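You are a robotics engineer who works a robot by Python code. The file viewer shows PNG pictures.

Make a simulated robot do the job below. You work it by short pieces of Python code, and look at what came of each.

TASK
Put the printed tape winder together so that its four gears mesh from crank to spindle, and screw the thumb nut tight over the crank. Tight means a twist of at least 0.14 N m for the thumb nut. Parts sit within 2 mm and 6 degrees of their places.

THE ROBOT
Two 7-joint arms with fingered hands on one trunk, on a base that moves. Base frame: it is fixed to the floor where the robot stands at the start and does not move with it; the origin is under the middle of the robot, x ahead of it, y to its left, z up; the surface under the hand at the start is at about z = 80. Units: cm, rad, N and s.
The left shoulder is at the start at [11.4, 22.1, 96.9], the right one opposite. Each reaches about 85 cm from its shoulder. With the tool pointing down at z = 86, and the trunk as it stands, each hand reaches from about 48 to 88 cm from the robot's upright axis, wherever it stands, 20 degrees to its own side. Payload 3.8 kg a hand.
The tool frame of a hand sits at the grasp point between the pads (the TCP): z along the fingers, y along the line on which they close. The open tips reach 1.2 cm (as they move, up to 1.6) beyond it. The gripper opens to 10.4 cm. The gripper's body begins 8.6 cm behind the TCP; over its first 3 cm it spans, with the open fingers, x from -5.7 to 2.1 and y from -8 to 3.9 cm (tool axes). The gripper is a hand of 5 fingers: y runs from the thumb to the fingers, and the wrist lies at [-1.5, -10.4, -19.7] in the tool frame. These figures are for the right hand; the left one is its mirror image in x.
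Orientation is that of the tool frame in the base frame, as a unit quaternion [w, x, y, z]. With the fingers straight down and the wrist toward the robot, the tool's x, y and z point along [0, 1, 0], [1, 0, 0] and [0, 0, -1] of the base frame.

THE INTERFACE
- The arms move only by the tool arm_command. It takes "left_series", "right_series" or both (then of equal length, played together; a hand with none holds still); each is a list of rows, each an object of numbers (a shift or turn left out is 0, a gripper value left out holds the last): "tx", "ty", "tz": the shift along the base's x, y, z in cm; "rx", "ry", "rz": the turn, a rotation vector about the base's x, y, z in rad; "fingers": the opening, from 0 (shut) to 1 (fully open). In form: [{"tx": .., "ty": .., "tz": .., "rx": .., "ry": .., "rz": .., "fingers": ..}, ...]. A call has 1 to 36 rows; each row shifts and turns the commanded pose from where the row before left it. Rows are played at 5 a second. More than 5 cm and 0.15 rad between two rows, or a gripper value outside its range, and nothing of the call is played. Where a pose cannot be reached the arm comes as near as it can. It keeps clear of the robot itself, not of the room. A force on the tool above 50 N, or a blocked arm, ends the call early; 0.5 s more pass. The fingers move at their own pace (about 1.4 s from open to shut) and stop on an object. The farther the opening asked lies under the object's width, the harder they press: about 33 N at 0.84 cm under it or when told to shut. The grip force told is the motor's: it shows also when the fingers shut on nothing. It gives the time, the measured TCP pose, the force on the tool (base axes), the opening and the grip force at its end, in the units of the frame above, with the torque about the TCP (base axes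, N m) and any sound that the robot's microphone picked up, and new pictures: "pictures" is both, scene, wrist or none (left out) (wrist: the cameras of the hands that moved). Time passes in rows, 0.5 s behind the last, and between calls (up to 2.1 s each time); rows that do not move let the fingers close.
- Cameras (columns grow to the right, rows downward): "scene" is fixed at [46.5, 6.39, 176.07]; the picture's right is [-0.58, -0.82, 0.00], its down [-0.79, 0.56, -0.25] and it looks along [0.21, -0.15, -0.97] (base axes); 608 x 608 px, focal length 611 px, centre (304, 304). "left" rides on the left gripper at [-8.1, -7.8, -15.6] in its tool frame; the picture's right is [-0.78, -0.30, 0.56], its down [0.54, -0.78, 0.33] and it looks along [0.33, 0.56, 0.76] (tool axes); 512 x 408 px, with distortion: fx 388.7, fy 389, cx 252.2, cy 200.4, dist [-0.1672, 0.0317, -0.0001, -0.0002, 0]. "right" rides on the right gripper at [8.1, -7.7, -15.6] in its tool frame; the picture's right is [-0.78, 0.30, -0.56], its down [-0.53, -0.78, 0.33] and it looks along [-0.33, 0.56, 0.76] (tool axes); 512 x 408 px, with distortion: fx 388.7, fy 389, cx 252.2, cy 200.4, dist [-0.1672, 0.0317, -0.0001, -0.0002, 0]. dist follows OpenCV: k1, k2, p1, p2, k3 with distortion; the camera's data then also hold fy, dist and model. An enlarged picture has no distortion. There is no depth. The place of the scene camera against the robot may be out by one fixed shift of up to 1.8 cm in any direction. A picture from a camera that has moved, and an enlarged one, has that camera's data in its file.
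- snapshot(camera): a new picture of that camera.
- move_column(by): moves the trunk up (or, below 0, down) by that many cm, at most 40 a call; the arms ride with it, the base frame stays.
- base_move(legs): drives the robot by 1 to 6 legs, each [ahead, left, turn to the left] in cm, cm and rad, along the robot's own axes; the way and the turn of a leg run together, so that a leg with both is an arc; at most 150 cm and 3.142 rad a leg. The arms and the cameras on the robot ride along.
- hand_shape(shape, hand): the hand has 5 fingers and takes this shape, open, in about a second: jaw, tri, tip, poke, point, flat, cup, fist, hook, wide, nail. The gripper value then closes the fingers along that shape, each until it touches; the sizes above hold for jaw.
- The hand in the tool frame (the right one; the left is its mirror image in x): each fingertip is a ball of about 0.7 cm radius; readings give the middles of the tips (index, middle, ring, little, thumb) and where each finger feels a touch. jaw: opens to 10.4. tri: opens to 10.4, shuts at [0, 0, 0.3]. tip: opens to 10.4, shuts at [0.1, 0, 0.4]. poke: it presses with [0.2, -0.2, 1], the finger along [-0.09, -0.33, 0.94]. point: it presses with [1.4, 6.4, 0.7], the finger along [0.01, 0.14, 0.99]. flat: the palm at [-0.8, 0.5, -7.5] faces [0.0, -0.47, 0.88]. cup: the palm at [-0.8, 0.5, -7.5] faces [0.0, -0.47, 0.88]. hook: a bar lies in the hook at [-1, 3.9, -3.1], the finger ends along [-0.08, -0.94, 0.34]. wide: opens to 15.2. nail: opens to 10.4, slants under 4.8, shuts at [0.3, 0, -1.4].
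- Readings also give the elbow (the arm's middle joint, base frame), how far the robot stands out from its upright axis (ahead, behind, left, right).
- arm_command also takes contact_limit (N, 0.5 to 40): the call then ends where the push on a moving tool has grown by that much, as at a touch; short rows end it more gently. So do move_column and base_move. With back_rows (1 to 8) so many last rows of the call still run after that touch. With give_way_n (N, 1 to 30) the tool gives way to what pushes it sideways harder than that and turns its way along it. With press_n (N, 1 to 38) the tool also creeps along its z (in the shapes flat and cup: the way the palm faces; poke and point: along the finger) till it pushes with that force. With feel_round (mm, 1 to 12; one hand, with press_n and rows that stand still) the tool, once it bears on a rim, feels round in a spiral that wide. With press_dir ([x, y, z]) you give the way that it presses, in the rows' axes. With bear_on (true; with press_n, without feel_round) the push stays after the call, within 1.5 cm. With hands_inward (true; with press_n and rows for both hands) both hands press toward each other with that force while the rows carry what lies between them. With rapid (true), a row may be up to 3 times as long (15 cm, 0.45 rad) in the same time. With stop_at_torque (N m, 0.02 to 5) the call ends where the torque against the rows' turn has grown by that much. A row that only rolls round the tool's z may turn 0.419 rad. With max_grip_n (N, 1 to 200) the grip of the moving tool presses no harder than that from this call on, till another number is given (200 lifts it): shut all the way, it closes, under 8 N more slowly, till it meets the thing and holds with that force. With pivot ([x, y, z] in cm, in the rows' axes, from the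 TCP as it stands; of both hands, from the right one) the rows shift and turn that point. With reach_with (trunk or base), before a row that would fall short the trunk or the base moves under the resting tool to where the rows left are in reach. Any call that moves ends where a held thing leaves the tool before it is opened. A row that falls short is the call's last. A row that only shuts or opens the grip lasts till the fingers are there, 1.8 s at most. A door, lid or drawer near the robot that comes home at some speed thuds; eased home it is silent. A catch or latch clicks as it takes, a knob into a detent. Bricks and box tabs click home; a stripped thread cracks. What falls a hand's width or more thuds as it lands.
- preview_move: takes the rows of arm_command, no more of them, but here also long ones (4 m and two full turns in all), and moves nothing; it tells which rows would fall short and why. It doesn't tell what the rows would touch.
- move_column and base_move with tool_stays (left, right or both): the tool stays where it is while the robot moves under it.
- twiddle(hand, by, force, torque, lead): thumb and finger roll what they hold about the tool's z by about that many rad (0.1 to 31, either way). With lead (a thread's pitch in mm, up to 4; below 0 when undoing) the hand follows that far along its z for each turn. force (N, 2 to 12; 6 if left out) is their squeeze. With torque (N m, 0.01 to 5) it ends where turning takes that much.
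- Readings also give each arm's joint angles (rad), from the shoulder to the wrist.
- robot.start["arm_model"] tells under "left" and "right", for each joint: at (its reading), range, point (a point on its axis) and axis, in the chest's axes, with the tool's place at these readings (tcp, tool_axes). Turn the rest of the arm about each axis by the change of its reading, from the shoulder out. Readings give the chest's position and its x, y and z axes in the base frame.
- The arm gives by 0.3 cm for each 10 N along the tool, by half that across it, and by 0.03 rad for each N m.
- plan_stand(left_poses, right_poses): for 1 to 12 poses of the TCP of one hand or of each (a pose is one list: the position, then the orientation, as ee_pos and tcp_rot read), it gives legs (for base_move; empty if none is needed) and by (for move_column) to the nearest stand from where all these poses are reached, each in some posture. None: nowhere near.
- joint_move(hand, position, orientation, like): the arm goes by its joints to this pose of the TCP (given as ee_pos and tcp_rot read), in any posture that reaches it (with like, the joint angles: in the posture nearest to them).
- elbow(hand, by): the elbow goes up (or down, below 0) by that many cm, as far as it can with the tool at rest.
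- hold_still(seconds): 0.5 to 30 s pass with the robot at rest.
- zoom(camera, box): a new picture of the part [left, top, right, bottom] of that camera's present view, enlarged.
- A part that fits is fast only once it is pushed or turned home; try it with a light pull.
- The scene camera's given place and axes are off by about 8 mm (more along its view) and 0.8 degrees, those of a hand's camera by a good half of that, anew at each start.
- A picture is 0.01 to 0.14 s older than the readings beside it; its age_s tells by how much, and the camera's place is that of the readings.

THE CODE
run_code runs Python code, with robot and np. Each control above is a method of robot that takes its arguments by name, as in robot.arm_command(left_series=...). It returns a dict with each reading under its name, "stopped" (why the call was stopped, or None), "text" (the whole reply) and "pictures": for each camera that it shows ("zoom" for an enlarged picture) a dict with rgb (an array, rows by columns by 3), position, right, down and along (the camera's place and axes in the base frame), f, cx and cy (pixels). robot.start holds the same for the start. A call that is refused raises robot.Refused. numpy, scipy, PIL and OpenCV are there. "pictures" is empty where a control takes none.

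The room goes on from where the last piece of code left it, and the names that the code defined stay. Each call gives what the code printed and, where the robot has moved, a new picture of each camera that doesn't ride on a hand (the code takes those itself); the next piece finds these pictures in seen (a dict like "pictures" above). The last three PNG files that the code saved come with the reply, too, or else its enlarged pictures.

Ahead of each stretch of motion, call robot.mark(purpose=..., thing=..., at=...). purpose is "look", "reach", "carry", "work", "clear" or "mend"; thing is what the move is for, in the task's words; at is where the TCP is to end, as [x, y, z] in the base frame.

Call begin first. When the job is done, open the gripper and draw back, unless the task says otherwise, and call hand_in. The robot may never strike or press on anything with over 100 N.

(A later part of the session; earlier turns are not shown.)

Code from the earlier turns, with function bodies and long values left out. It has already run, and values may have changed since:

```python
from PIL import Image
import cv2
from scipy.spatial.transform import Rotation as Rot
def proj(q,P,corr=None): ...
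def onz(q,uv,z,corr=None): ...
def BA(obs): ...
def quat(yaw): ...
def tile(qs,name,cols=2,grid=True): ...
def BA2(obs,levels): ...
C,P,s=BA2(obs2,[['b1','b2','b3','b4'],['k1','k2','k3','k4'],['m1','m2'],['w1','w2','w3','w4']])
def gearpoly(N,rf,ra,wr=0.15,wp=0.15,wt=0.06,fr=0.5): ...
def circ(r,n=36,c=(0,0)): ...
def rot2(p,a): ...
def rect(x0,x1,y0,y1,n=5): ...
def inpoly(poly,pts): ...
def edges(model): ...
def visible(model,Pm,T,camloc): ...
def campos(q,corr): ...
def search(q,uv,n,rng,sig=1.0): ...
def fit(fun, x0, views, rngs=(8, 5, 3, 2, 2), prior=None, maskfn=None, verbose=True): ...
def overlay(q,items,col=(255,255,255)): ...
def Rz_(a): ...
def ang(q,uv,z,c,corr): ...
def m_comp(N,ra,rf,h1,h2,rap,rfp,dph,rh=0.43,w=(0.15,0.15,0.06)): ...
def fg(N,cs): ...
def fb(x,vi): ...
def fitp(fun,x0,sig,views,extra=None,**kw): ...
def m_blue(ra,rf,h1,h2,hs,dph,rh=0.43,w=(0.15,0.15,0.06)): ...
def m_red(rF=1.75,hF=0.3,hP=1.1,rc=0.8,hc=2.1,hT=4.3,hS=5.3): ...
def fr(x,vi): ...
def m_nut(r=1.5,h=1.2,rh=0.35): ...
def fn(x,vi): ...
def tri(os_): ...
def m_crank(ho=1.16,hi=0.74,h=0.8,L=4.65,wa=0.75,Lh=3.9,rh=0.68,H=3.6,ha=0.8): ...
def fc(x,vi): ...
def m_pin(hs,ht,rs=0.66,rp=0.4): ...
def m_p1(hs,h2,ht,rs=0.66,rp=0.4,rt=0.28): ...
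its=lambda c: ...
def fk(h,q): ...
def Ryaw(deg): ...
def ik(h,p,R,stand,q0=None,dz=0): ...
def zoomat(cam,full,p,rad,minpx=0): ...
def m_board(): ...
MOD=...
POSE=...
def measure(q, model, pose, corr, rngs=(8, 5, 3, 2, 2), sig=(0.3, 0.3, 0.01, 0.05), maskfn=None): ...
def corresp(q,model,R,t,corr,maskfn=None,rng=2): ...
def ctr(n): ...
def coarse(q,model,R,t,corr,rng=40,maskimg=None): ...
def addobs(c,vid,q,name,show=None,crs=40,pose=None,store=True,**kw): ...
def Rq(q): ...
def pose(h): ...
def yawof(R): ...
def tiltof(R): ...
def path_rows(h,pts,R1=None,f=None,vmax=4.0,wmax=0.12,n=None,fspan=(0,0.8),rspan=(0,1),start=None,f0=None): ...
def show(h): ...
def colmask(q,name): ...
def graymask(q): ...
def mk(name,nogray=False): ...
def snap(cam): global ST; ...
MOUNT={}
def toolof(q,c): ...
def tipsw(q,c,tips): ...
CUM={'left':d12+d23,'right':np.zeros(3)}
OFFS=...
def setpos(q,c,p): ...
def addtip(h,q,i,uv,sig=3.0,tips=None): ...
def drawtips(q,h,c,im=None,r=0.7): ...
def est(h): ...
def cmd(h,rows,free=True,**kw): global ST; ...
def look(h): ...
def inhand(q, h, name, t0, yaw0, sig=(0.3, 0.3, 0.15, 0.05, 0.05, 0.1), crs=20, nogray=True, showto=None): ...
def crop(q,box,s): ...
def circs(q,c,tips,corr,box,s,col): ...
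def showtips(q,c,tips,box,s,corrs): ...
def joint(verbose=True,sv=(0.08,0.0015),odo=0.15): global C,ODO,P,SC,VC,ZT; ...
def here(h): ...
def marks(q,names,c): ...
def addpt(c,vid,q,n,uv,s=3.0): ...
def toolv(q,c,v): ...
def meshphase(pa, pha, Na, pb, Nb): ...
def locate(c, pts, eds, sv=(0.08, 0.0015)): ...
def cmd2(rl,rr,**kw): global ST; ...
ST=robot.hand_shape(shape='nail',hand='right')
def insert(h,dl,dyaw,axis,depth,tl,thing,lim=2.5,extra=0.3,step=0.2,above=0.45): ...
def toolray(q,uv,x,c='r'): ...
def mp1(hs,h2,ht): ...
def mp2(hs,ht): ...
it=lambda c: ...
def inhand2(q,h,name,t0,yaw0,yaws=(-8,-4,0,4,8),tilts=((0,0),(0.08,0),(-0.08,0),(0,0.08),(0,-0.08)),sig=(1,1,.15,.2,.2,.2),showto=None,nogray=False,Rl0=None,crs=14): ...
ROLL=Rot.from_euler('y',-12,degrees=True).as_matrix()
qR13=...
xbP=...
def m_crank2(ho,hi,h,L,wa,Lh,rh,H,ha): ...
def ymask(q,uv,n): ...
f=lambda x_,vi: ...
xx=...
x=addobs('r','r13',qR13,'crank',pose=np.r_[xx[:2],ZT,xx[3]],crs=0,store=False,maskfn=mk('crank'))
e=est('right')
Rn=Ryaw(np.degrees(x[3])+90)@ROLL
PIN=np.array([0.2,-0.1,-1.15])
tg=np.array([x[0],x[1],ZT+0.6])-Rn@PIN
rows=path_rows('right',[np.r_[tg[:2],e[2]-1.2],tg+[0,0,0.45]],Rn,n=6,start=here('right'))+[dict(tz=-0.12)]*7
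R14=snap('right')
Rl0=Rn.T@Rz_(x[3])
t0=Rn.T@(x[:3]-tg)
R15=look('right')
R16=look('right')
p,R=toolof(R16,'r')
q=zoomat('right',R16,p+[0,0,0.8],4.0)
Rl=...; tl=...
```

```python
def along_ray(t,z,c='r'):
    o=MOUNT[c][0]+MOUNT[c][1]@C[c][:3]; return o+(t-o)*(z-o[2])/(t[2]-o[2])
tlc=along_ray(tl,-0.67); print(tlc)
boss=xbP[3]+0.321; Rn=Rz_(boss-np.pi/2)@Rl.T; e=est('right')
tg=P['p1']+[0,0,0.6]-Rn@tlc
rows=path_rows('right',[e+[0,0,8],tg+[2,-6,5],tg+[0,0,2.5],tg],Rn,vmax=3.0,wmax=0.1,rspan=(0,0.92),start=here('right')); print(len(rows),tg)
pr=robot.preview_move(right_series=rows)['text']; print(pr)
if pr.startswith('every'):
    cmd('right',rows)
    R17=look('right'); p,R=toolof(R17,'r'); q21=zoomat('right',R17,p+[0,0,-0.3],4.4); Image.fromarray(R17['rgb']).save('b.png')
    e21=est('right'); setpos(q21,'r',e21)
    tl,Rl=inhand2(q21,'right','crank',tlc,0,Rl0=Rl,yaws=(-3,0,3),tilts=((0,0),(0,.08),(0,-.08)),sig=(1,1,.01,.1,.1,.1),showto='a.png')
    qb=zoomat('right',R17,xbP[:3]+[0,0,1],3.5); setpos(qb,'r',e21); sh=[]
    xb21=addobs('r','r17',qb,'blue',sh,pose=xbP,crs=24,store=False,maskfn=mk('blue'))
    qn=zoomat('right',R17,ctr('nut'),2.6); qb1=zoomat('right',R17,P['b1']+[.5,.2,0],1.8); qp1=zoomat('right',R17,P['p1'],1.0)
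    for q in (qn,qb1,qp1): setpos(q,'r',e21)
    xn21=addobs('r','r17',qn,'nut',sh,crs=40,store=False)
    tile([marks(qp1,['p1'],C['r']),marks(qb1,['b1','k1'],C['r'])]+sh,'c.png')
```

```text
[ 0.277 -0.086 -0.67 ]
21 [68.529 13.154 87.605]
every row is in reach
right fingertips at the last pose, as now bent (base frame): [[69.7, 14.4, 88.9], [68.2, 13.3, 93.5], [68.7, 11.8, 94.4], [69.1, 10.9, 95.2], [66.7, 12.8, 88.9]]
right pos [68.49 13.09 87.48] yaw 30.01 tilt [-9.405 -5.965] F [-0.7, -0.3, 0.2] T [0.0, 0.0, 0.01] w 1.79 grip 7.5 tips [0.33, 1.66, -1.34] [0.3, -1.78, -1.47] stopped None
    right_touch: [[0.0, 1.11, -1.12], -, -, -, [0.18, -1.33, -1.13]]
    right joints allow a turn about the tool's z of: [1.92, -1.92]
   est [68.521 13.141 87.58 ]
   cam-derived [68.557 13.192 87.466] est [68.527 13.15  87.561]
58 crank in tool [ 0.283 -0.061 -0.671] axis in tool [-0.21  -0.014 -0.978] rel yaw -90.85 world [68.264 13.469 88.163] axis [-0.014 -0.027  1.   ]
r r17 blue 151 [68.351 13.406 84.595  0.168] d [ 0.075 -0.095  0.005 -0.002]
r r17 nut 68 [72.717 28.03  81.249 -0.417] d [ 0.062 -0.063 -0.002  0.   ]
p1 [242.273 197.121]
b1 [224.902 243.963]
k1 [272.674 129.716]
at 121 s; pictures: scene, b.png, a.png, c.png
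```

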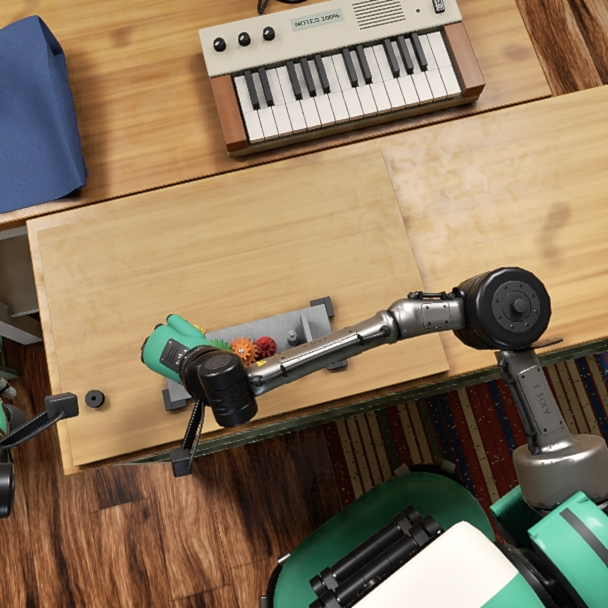

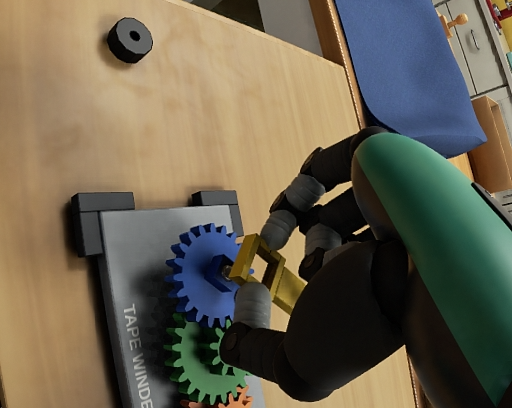

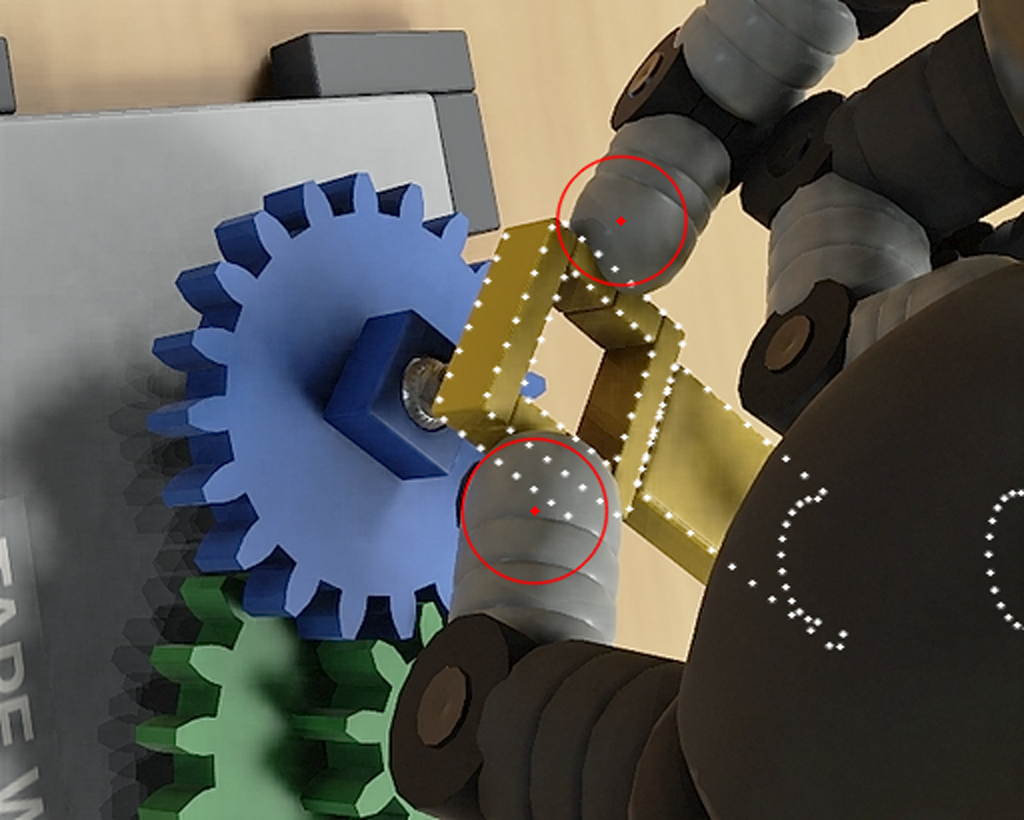

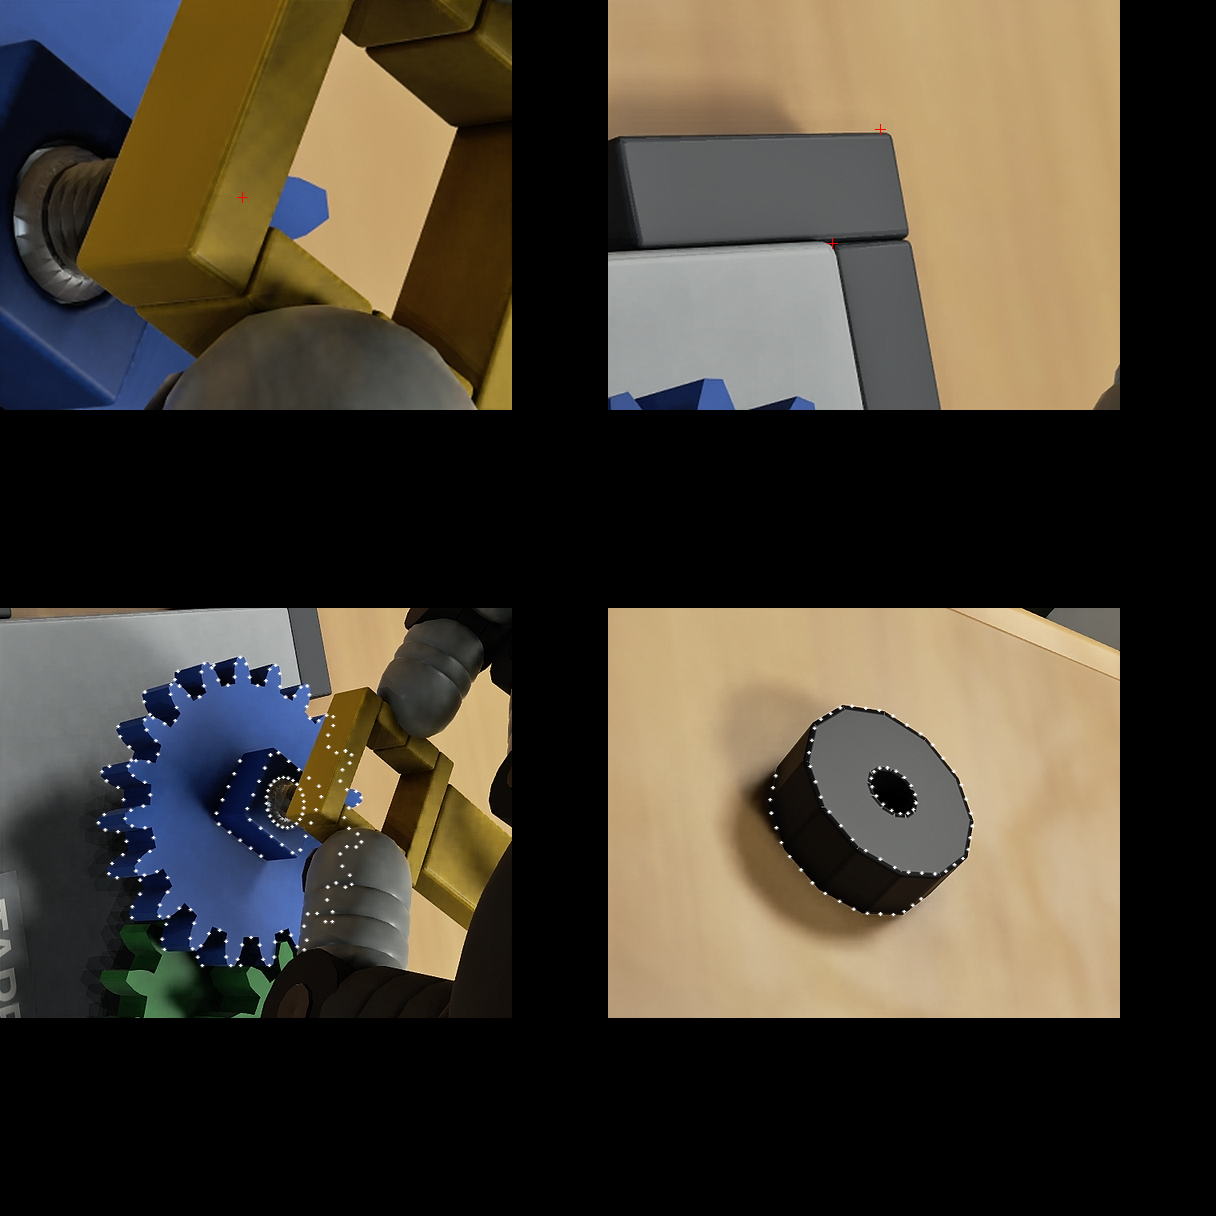

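```python
xbf=addobs('r','r17',qb,'blue',pose=xb21,crs=0,store=False,maskfn=mk('blue'),sig=(1,1,1,.05))
v=locate('r',[(qb1,P['b1'],(226,241),5),(qb1,P['k1'],(283,132),5)],[(qb,'blue',np.r_[xbP[:3],xb21[3]],xb21),(qn,'nut',POSE['nut'],xn21)],sv=(0.1,0.0015))
pv,Rv=toolv(q21,'r',v); w=pv+Rv@tl; Rw=Rv@Rl
top=xbP[:3]+[0,0,1.63]; dl=top-w
gy=np.degrees(np.arctan2(Rw[1,0],Rw[0,0])); dy=(np.degrees(xb21[3]+0.321)-gy+45)%90-45
print('delta',dl,'axis',Rw[:,2],'dyaw',dy)
axis=np.array([Rw[0,2]*0.5,Rw[1,2]*0.5,1])
insert('right',dl,dy,axis,0.84,tl,'crank',lim=2.5,above=0.45,step=0.12,extra=0.2)
R18=snap('right'); p,R=toolof(R18,'r'); q22=zoomat('right',R18,p+[0,0,0.5],3.8)
tl22,Rl22=inhand2(q22,'right','crank',tl,0,Rl0=Rl,yaws=(-3,0,3),tilts=((0,0),(0,.08),(0,-.08)),sig=(1,1,.01,.1,.1,.1),showto='a.png')
```

```text
r r17 blue 151 [68.321 13.418 84.639  0.168] d [-0.03   0.013  0.044 -0.   ]
view [-0.083 -0.043 -0.024] [-0.183  0.077  0.809] cost 4.9986726636692795 pt res [ 1.658  1.502 -0.291  0.426]
delta [ 0.064 -0.042 -1.909] axis [-0.014 -0.028  1.   ] dyaw -1.1719001459463811
expected touch z: rim 85.65455336751756 seated 84.81455336751756 rows 18
right pos [68.57 13.14 85.69] yaw 28.74 tilt [-10.027  -5.669] F [0.0, 0.4, 0.1] T [0.03, 0.01, 0.02] w 1.79 grip 8.2 tips [0.33, 1.66, -1.34] [0.3, -1.78, -1.47] stopped stopped in row 11 (right hand): the force on the tool changed by as much as was asked; the commanded pose now lies on the row's line, as far along as the tool got
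    right_touch: [[0.01, 1.07, -1.1], -, -, -, [0.11, -1.2, -1.11]]
    right joints allow a turn about the tool's z of: [1.745, -1.92]
    stopped in row 11 (right hand): the force on the tool changed by as much as was asked; the commanded pose now lies on the row's line, as far along as the tool got
   est [68.57 13.14 85.69]
59 crank in tool [ 0.258 -0.043 -0.666] axis in tool [-0.216  0.006 -0.977] rel yaw -90.64 world [68.297 13.372 86.343] axis [ 0.011 -0.015  1.   ]
at 124 s; pictures: scene, a.png
```

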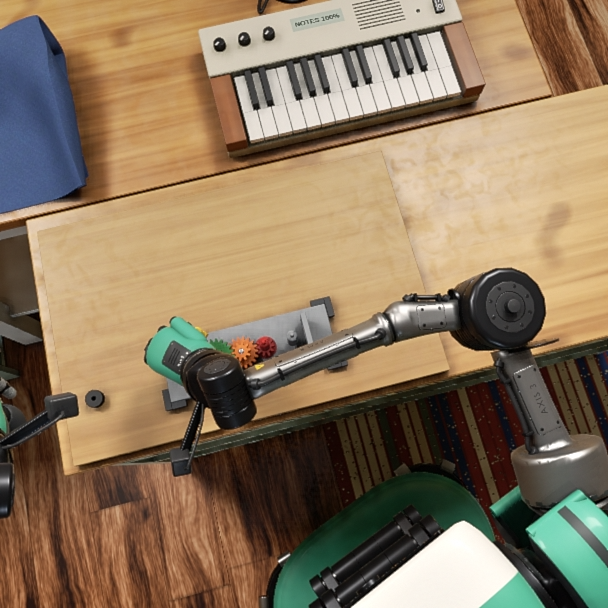

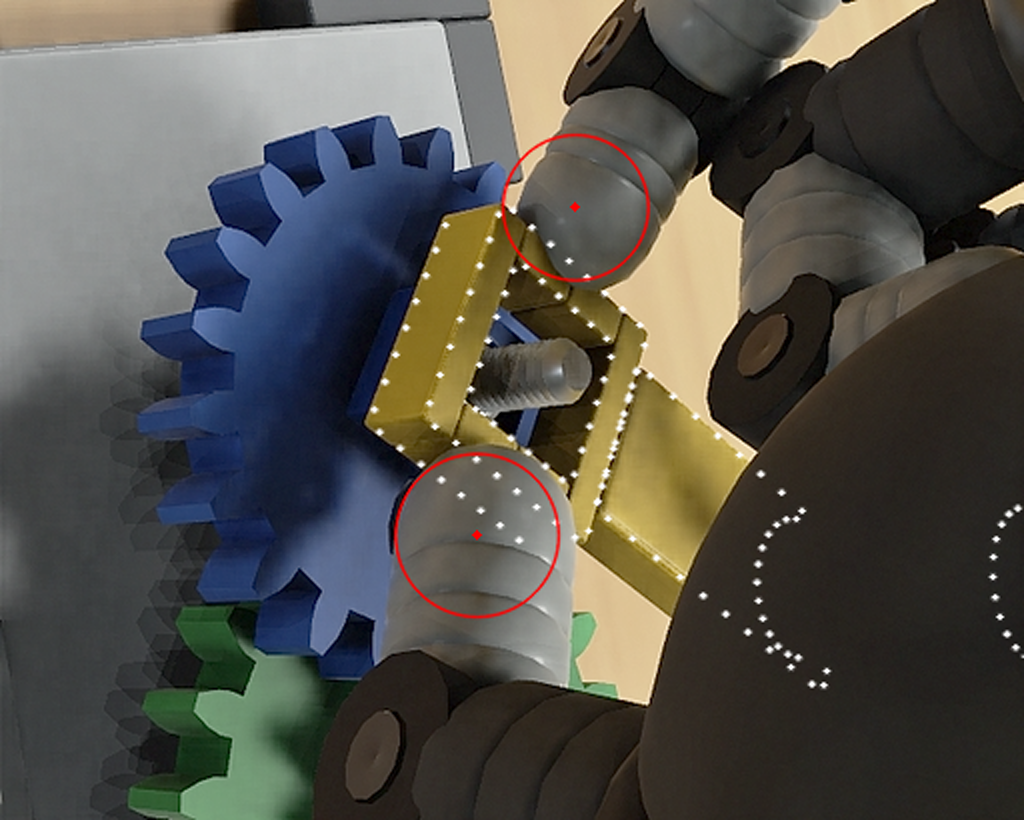

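```python
OFFS['right'].append(toolof(R18,'r')[0]-CUM['right']); e22=est('right'); setpos(q22,'r',e22)
qb=zoomat('right',R18,xbP[:3]+[0,0,1],3.4); setpos(qb,'r',e22); sh=[]
xb22=addobs('r','r18',qb,'blue',sh,pose=xbP,crs=24,store=False,maskfn=mk('blue'))
xbf=addobs('r','r18',qb,'blue',pose=xb22,crs=0,store=False,maskfn=mk('blue'),sig=(1,1,1,.05))
p,R=toolof(q22,'r'); w=p+R@tl22; cam=campos(q22,C['r']); Rw=R@Rl22
for xb_ in (xb22,xbf):
    top=xb_[:3]+[0,0,1.63]; print('top',top,'frame',w)
    for gap in (0,0.05,0.1):
        wi=cam+(w-cam)*(top[2]+gap-cam[2])/(w[2]-cam[2]); print(gap,'offset in boss axes',(Rz_(xb_[3]+0.321).T@(wi-top))[:2],'base',(wi-top)[:2])
print('yaw diff',np.degrees(np.arctan2(Rw[1,0],Rw[0,0])-(xb22[3]+0.321-np.pi/2)))
qz=zoomat('right',R18,w+[0,0,0.3],1.7); setpos(qz,'r',e22); qz['rgb']=np.clip((qz['rgb']/255.)**0.6*255,0,255).astype(np.uint8)
im=overlay(qz,[(MOD['blue'],Rz_(xb22[3]),xb22[:3],C['r'])],(255,0,0))
ring=[(rect(-.752,.752,-.752,.752,8),0,0.0,'h')]
qq=dict(qz); qq['rgb']=im; im=overlay(qq,[(ring,Rw,w,C['r']),(MOD['crank'],Rw,w,C['r'])],(0,255,0))
Image.fromarray(cv2.resize(im,None,fx=2,fy=2,interpolation=cv2.INTER_CUBIC)).save('a.png')
```

```text
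r r18 blue 110 [68.255 13.451 84.589  0.173] d [-0.02  -0.049 -0.002  0.003]
r r18 blue 110 [68.266 13.446 84.573  0.173] d [ 0.011 -0.005 -0.015 -0.   ]
top [68.255 13.451 86.219] frame [68.321 13.414 86.317]
0 offset in boss axes [ 0.1   -0.145] base [ 0.156 -0.08 ]
0.05 offset in boss axes [ 0.07  -0.104] base [ 0.111 -0.058]
0.1 offset in boss axes [ 0.04  -0.063] base [ 0.065 -0.037]
top [68.266 13.446 86.203] frame [68.321 13.414 86.317]
0 offset in boss axes [ 0.102 -0.148] base [ 0.16  -0.082]
0.05 offset in boss axes [ 0.072 -0.107] base [ 0.114 -0.06 ]
0.1 offset in boss axes [ 0.042 -0.066] base [ 0.068 -0.038]
yaw diff -0.07576762342268606
at 124 s; pictures: a.png
```

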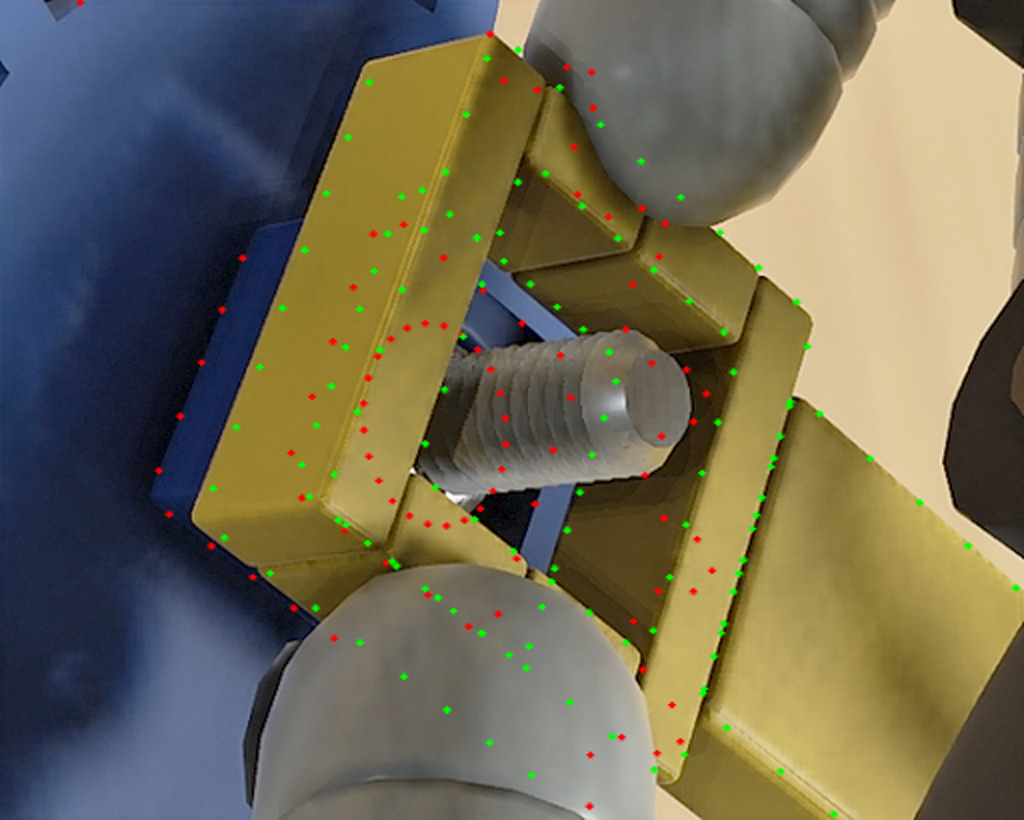

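```python
e=est('right')
robot.mark(purpose='carry',thing='crank',at=list(e+[-0.135,0.07,-0.88]))
cmd('right',[dict(tx=-0.135,ty=0.07,tz=0.03),dict()]+[dict(tz=-0.12)]*10,contact_limit=3)
R19=snap('right'); p,R=toolof(R19,'r'); q23=zoomat('right',R19,p+[0,0,0.5],3.8)
tl23,Rl23=inhand2(q23,'right','crank',tl22,0,Rl0=Rl22,yaws=(-3,0,3),tilts=((0,0),(0,.08),(0,-.08)),sig=(1,1,.01,.1,.1,.1),showto='a.png')
xb23=addobs('r','r19',q23,'blue',pose=xbP,crs=24,store=False,maskfn=mk('blue'))
xbf=addobs('r','r19',q23,'blue',pose=xb23,crs=0,store=False,maskfn=mk('blue'),sig=(1,1,1,.05))
```

```text
right pos [68.45 13.22 85.37] yaw 28.74 tilt [-10.027  -5.669] F [-0.4, 0.5, 0.8] T [0.0, -0.01, -0.01] w 1.8 grip 8.1 tips [0.33, 1.66, -1.34] [0.3, -1.78, -1.47] stopped stopped in row 7 (right hand): the force on the tool changed by as much as was asked; the commanded pose now lies on the row's line, as far along as the tool got
    right_touch: [[0.09, 1.14, -1.09], -, -, -, [0.22, -1.19, -1.14]]
    right joints allow a turn about the tool's z of: [1.745, -2.094]
    stopped in row 7 (right hand): the force on the tool changed by as much as was asked; the commanded pose now lies on the row's line, as far along as the tool got
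   est [68.45 13.22 85.37]
40 crank in tool [ 0.425 -0.11  -0.7  ] axis in tool [-0.271  0.074 -0.96 ] rel yaw -94.56 world [68.001 13.648 85.974] axis [ 0.098 -0.032  0.995]
r r19 blue 97 [68.148 13.416 84.586  0.163] d [-0.127 -0.084 -0.004 -0.007]
r r19 blue 95 [68.202 13.391 84.512  0.162] d [ 0.054 -0.025 -0.074 -0.001]
at 126 s; pictures: scene, a.png
```

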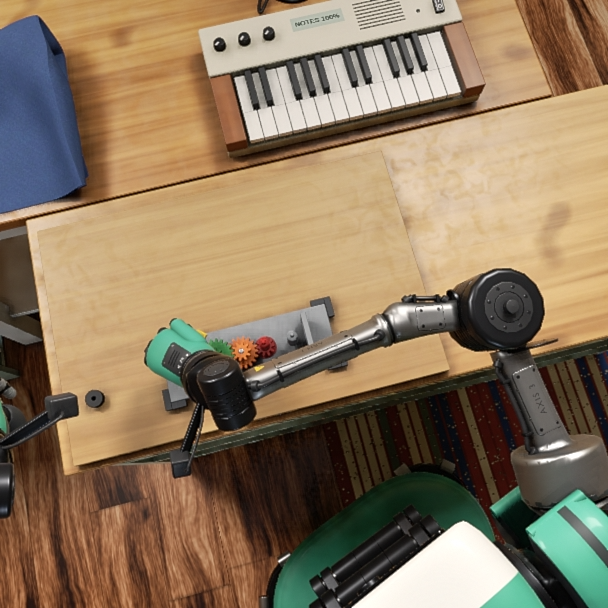

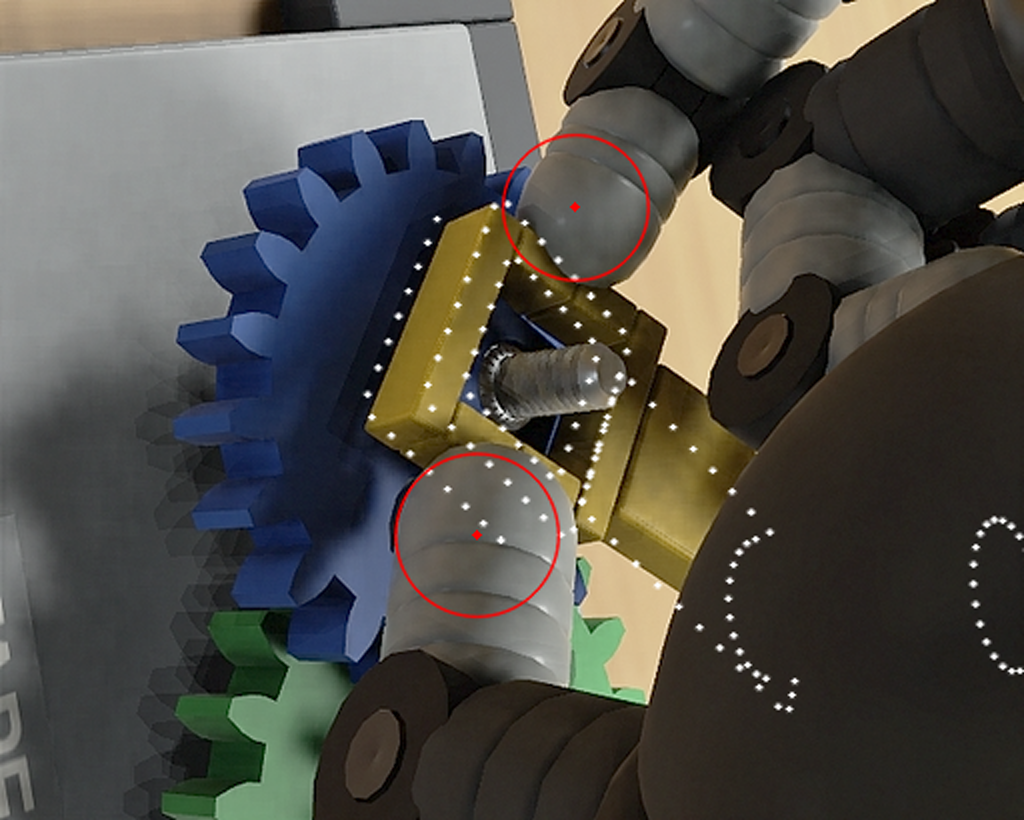

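```python
OFFS['right'].append(toolof(R19,'r')[0]-CUM['right']); e23=est('right')
p,R=toolof(q23,'r')
qz=zoomat('right',R19,p+R@np.array([-0.2,0,-1.0]),2.3)
for q in (qz,q23): setpos(q,'r',e23)
Image.fromarray(cv2.resize(np.clip((qz['rgb']/255.)**0.55*255,0,255).astype(np.uint8),None,fx=2,fy=2,interpolation=cv2.INTER_CUBIC)).save('b.png')
tl23,Rl23=inhand2(q23,'right','crank',tl22+[0,0,-0.05],0,Rl0=Rl22,yaws=(-3,0,3),tilts=[(a,b) for a in(-.05,0,.05) for b in (0.1,.17,.24,.31,-.1,-.2)],sig=(1,1,.08,.1,.1,.1),showto='a.png',crs=16)
xb23=addobs('r','r19',q23,'blue',pose=xbP,crs=24,store=False,maskfn=mk('blue'))
```

```text
44 crank in tool [ 0.201 -0.085 -0.792] axis in tool [-0.052  0.021 -0.999] rel yaw -91.16 world [68.161 13.486 86.108] axis [-0.056  0.137  0.989]
r r19 blue 97 [68.189 13.418 84.586  0.163] d [-0.086 -0.082 -0.004 -0.007]
at 126 s; pictures: b.png, a.png
```

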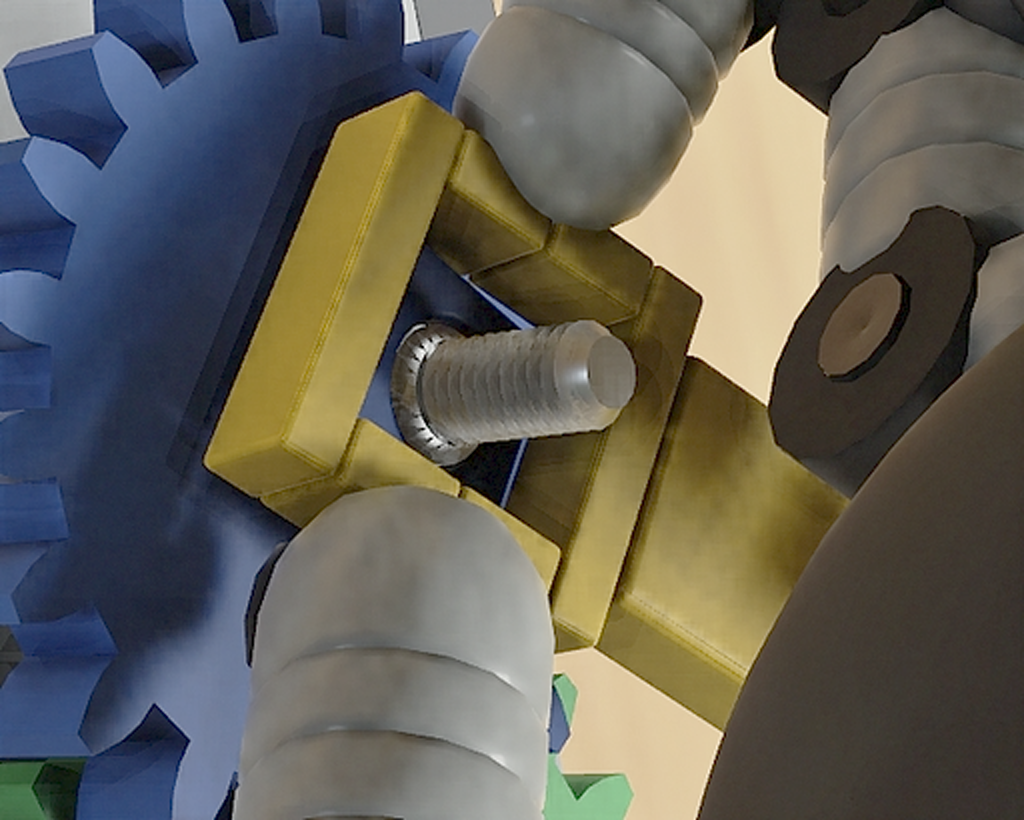

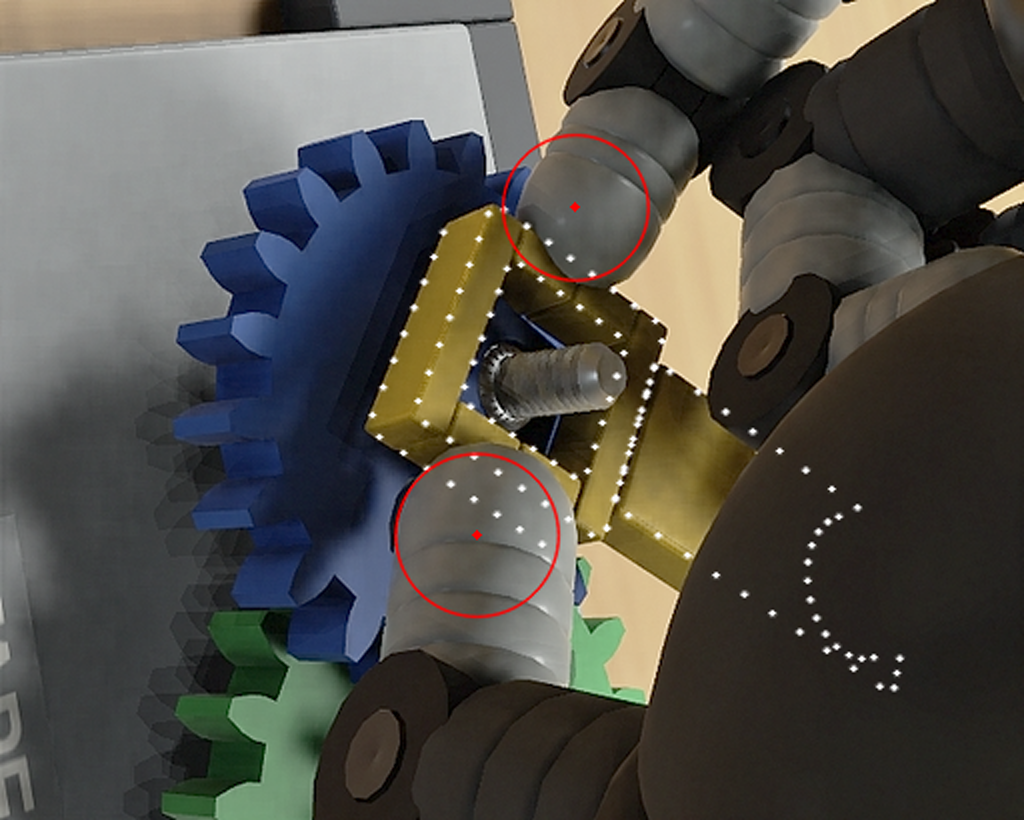

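```python
p,R=toolof(q23,'r'); Rw=R@Rl23; ax=Rw[:,2]; rv=np.cross(ax,[0,0,1]); rv=rv/np.linalg.norm(rv)*np.arccos(ax[2])*0.9
sft=Rz_(xb23[3]+0.321)@np.array([0.0,-0.08,0]); piv=R@tl23
print(rv,sft,piv)
rows=[dict(tx=sft[0],ty=sft[1],tz=0.02),dict()]
fr_=[0,0,0.15,0.25,0.3,0.3,0,0,0]; dzs=[-0.1,-0.1,-0.1,-0.1,-0.1,-0.1,-0.1,-0.1,-0.1]
for a,z in zip(fr_,dzs):
    w_=rv*a; d=-np.cross(w_,piv); rows.append(dict(tx=d[0],ty=d[1],tz=d[2]+z,rx=w_[0],ry=w_[1],rz=w_[2]))
rows=[{k:float(v) for k,v in r.items()} for r in rows]
e=est('right'); robot.mark(purpose='carry',thing='crank',at=list(e+[0,0,-0.75]))
cmd('right',rows,contact_limit=3)
R20=snap('right'); p,R=toolof(R20,'r'); q24=zoomat('right',R20,p+[0,0,0.5],3.8)
tl24,Rl24=inhand2(q24,'right','crank',tl23,0,Rl0=Rl23,yaws=(-3,0,3),tilts=((0,0),(0,.08),(0,-.08)),sig=(1,1,.03,.1,.1,.1),showto='a.png')
xb24=addobs('r','r20',q24,'blue',pose=xbP,crs=24,store=False,maskfn=mk('blue'))
```

```text
[ 0.121  0.049 -0.   ] [ 0.037 -0.071  0.   ] [-0.246  0.268  0.737]
right pos [68.53 13.18 84.77] yaw 28.52 tilt [-3.41  -2.372] F [-1.1, 0.1, 2.7] T [0.01, 0.01, -0.02] w 1.8 grip 8.3 tips [0.33, 1.66, -1.34] [0.3, -1.78, -1.47] stopped None
    right_touch: [[0.1, 1.13, -1.1], -, -, -, [0.12, -1.24, -1.14]]
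    right joints allow a turn about the tool's z of: [2.094, -2.094]
   est [68.449 13.217 84.554]
47 crank in tool [ 0.229 -0.112 -0.802] axis in tool [-0.086  0.026 -0.996] rel yaw -91.30 world [68.151 13.271 85.315] axis [ 0.021 -0.007  1.   ]
r r20 blue 118 [68.078 13.293 84.584  0.162] d [-0.197 -0.207 -0.007 -0.007]
at 129 s; pictures: scene, a.png
```

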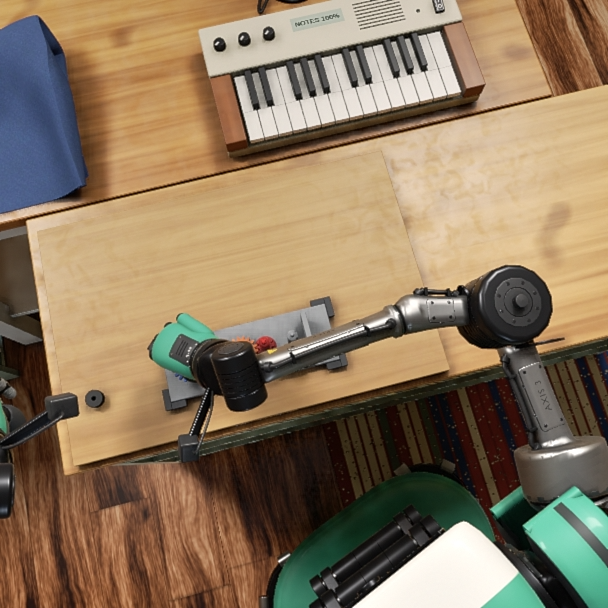

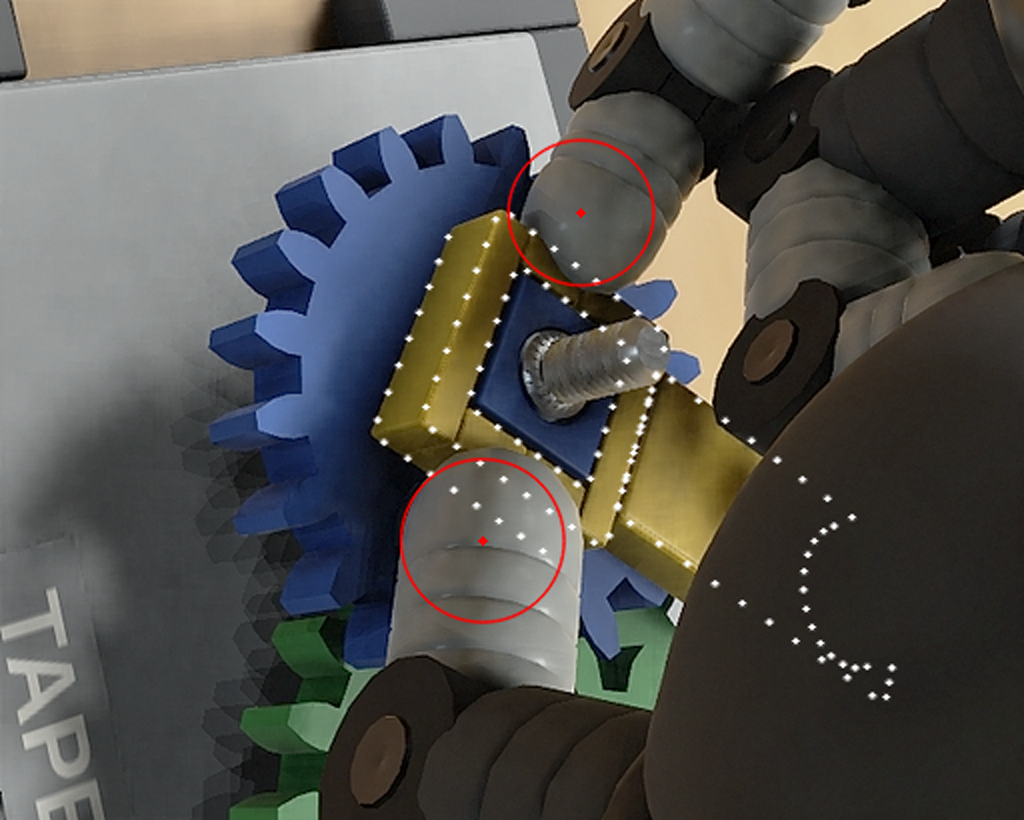

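```python
OFFS['right']=[np.array(ST['right_ee_pos'])-CUM['right'],toolof(R20,'r')[0]-CUM['right']]
e=est('right'); R=pose('right')[1]; w_=R@np.array([0,-0.05,0])
robot.mark(purpose='clear',thing='crank',at=[62,-22,100])
rr=dict(rx=float(w_[0]),ry=float(w_[1]),rz=float(w_[2]))
cmd('right',[dict(fingers=0.3,tz=0.15,**rr),dict(fingers=0.3,tz=0.5,**rr),dict(tz=1.0),dict(tz=1.6),dict(tz=2.2)])
xn_=POSE['nut']; yn=np.degrees(xn_[3])+45; tgL=np.array([xn_[0],xn_[1],ZT+1.2+2.6]); print(yn)
robot.mark(purpose='reach',thing='thumb nut',at=list(tgL-[0,0,2.6]))
e=est('right'); rr=path_rows('right',[e+[0,-3,8],[62,-22,100]],Ryaw(5),n=15,start=here('right'))
rl=[{}]*6+path_rows('left',[tgL+[0,0,5],tgL],Ryaw(yn),f=0.36,n=9,start=here('left'))
pr=robot.preview_move(left_series=rl,right_series=rr)['text']; print(pr)
if pr.startswith('every'):
    cmd2(rl,rr)
    L16=look('left'); q=zoomat('left',L16,ctr('nut'),3.6); setpos(q,'l',est('left')); qL16=q
    sh=[]; x=addobs('l','l16',q,'nut',sh,crs=30,store=False)
    Image.fromarray(cv2.resize(drawtips(q,'left',C['l'],sh[0]),None,fx=2,fy=2,interpolation=cv2.INTER_CUBIC)).save('a.png')
    S8=snap('scene'); qs=zoomat('scene',S8,[68.5,11,85],6.5); sh=[]
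    xbP=addobs('s','s',qs,'blue',pose=xbP,crs=6,store=False,maskfn=mk('blue'))
    xcP=addobs('s','s',qs,'crank',sh,pose=[xbP[0],xbP[1],xbP[2]+0.79,xbP[3]+0.321-np.pi/2],crs=10,store=False,maskfn=mk('crank'))
    tile([qs,sh[0]],'c.png'); Image.fromarray(L16['rgb']).save('b.png')
```

```text
right pos [68.56 13.24 90.11] yaw 28.65 tilt [-8.096 -5.332] F [0.0, 0.3, -0.1] T [-0.01, 0.02, 0.01] w 3.07 grip 0.1 tips [0.23, 2.23, -1.31] [0.19, -2.44, -1.54] stopped None
    right joints allow a turn about the tool's z of: [1.745, -1.92]
   est [68.494 13.166 90.104]
21.073780570876323
every row is in reach
left fingertips at the last pose, as now bent (base frame): [[74.6, 28.8, 84.9], [71.6, 28.7, 90.0], [70.7, 30.0, 90.8], [70.3, 31.0, 91.5], [69.7, 27.0, 85.0]]
right fingertips at the last pose, as now bent (base frame): [[64.2, -21.6, 101.3], [61.8, -22.8, 104.7], [61.6, -24.5, 105.7], [61.5, -25.6, 106.1], [59.6, -22.0, 101.4]]
left pos [72.35 28.09 85.35] yaw 21.19 tilt [ 0.03  -0.159] F [-0.2, -0.9, -0.2] T [-0.02, -0.02, 0.03] w 3.94 grip 0.1 tips [-0.04, 2.44, 0.33] [0.03, -2.68, 0.21] stopped None
    left joints allow a turn about the tool's z of: [2.618, -2.094]
    right joints allow a turn about the tool's z of: [1.396, -1.92]
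   est [72.593 28.093 85.111]
right pos [ 61.99 -22.06 100.  ] yaw 5.11 tilt [-0.162 -0.007] F [0.4, -0.8, -0.1] T [0.0, -0.01, 0.03] w 3.08 grip 0.1 tips [0.23, 2.23, -1.31] [0.19, -2.44, -1.54] stopped None
    left joints allow a turn about the tool's z of: [2.618, -2.094]
    right joints allow a turn about the tool's z of: [1.396, -1.92]
   est [ 61.998 -22.015 100.   ]
   cam-derived [72.431 28.016 85.382] est [72.566 28.08  85.156]
l l16 nut 70 [72.817 28.06  81.249 -0.42 ] d [ 0.163 -0.034 -0.002 -0.002]
s s blue 163 [68.291 13.461 84.59   0.162] d [ 0.015 -0.039 -0.001 -0.008]
s s crank 53 [68.179 13.402 85.38  -1.103] d [-0.112 -0.06  -0.    -0.015]
at 134 s; pictures: scene, a.png, c.png, b.png
```

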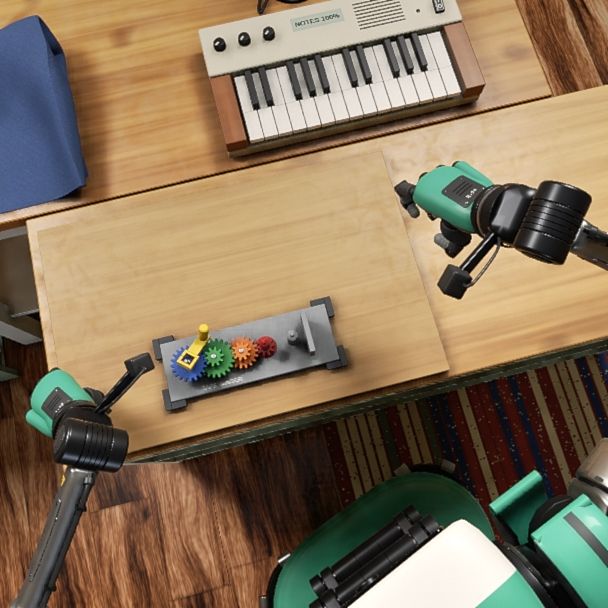

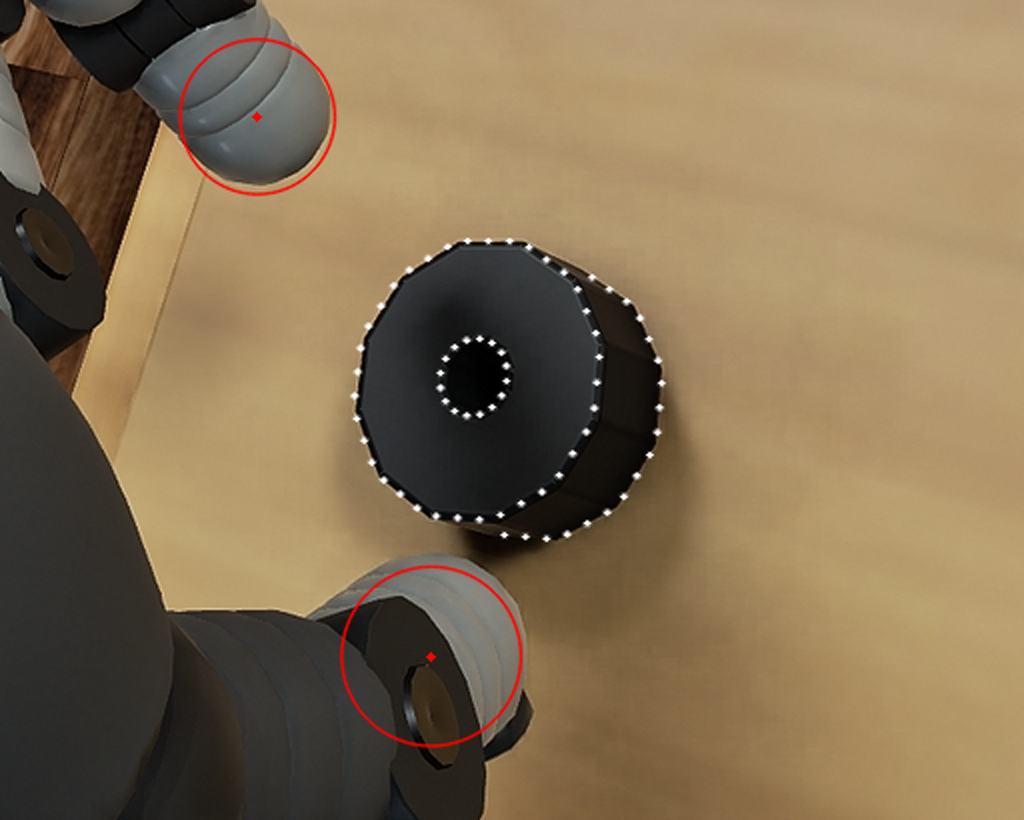

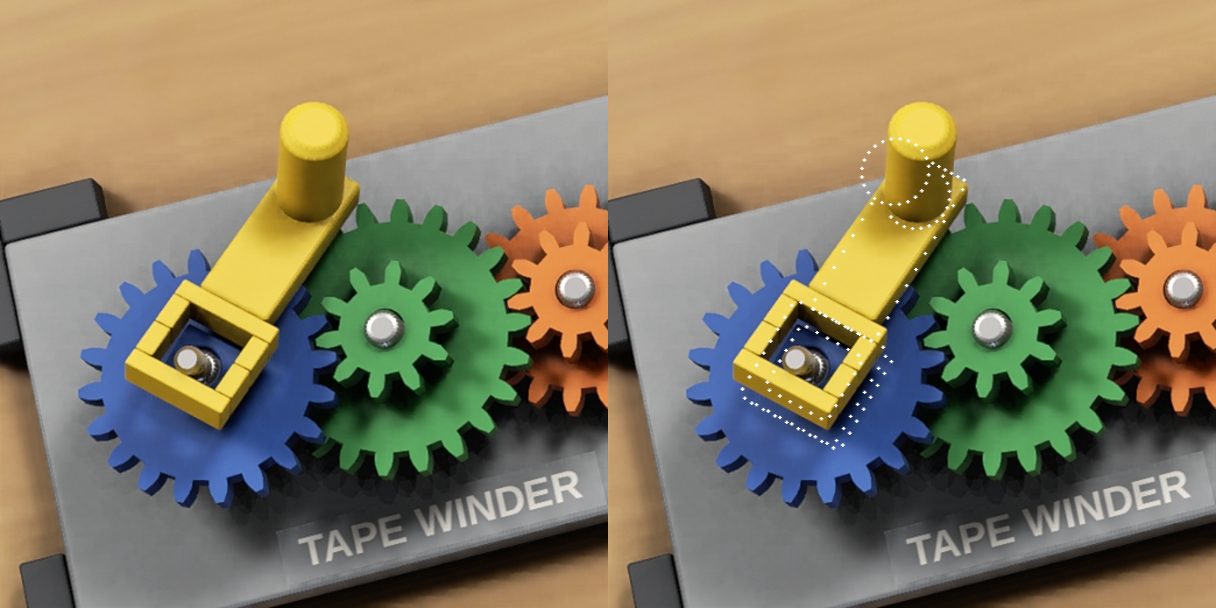

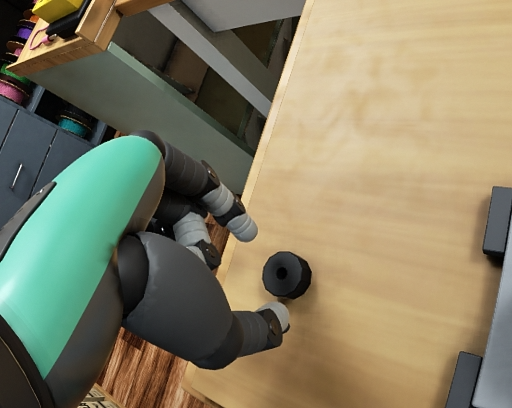

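```python
def fit6(q,c,name,R0,t0,starts,sig=(.3,.3,.3,.2,.2,.1),crs=16,mf='auto'):
    model=MOD[name]; mf=mk(name) if mf=='auto' else mf; best=None
    for dR,dt in starts:
        Ro=R0@dR; t=t0+dt; t=t+coarse(q,model,Ro,t,C[c],crs)
        f=lambda x,vi:(model,Rot.from_rotvec(x[3:]).as_matrix()@Ro,x[:3],C[c])
        x=fitp(f,np.r_[t,0,0,0],sig,[q],rngs=(8,6,4,3,2,2),maskfn=mf,verbose=False); m,Rw,tw,_=f(x,0); n=len(corresp(q,model,Rw,tw,C[c],mf,rng=1.25)[0])
        if best is None or n>best[0]: best=(n,Rw,tw)
    return best
qs=zoomat('scene',S8,[69.0,11.8,86.5],4.8)
Ry=lambda d:Rot.from_euler('y',d,degrees=True).as_matrix()
n,Rw,tw=fit6(qs,'s','crank',Rz_(xbP[3]+0.321-np.pi/2),np.array([xbP[0],xbP[1],xbP[2]+0.79]),[(Ry(a),np.array([0,0,h])) for a in (8,13,18) for h in (0.5,0.8)],sig=(.3,.3,.05,.2,.2,.1))
print(n,tw,Rw[:,2],'droop',np.degrees(np.arcsin(-Rw[2,0])),'roll',np.degrees(np.arcsin(Rw[2,1])),'yaw',np.degrees(np.arctan2(Rw[1,0],Rw[0,0])),xbP)
Image.fromarray(cv2.resize(overlay(qs,[(MOD['crank'],Rw,tw,C['s'])],(255,0,0)),None,fx=1.6,fy=1.6,interpolation=cv2.INTER_CUBIC)).save('a.png')
R21=snap('right'); Image.fromarray(R21['rgb']).save('b.png'); print(proj(R21,P['p1'],C['r']))
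```

```text
139 [68.467 13.361 85.918] [ 0.155 -0.332  0.931] droop 21.45642012041611 roll 0.8849121985499754 yaw -62.40412651466735 [68.291 13.461 84.59   0.162]
[[-182.05   -61.222]]
at 134 s; pictures: a.png, b.png
```

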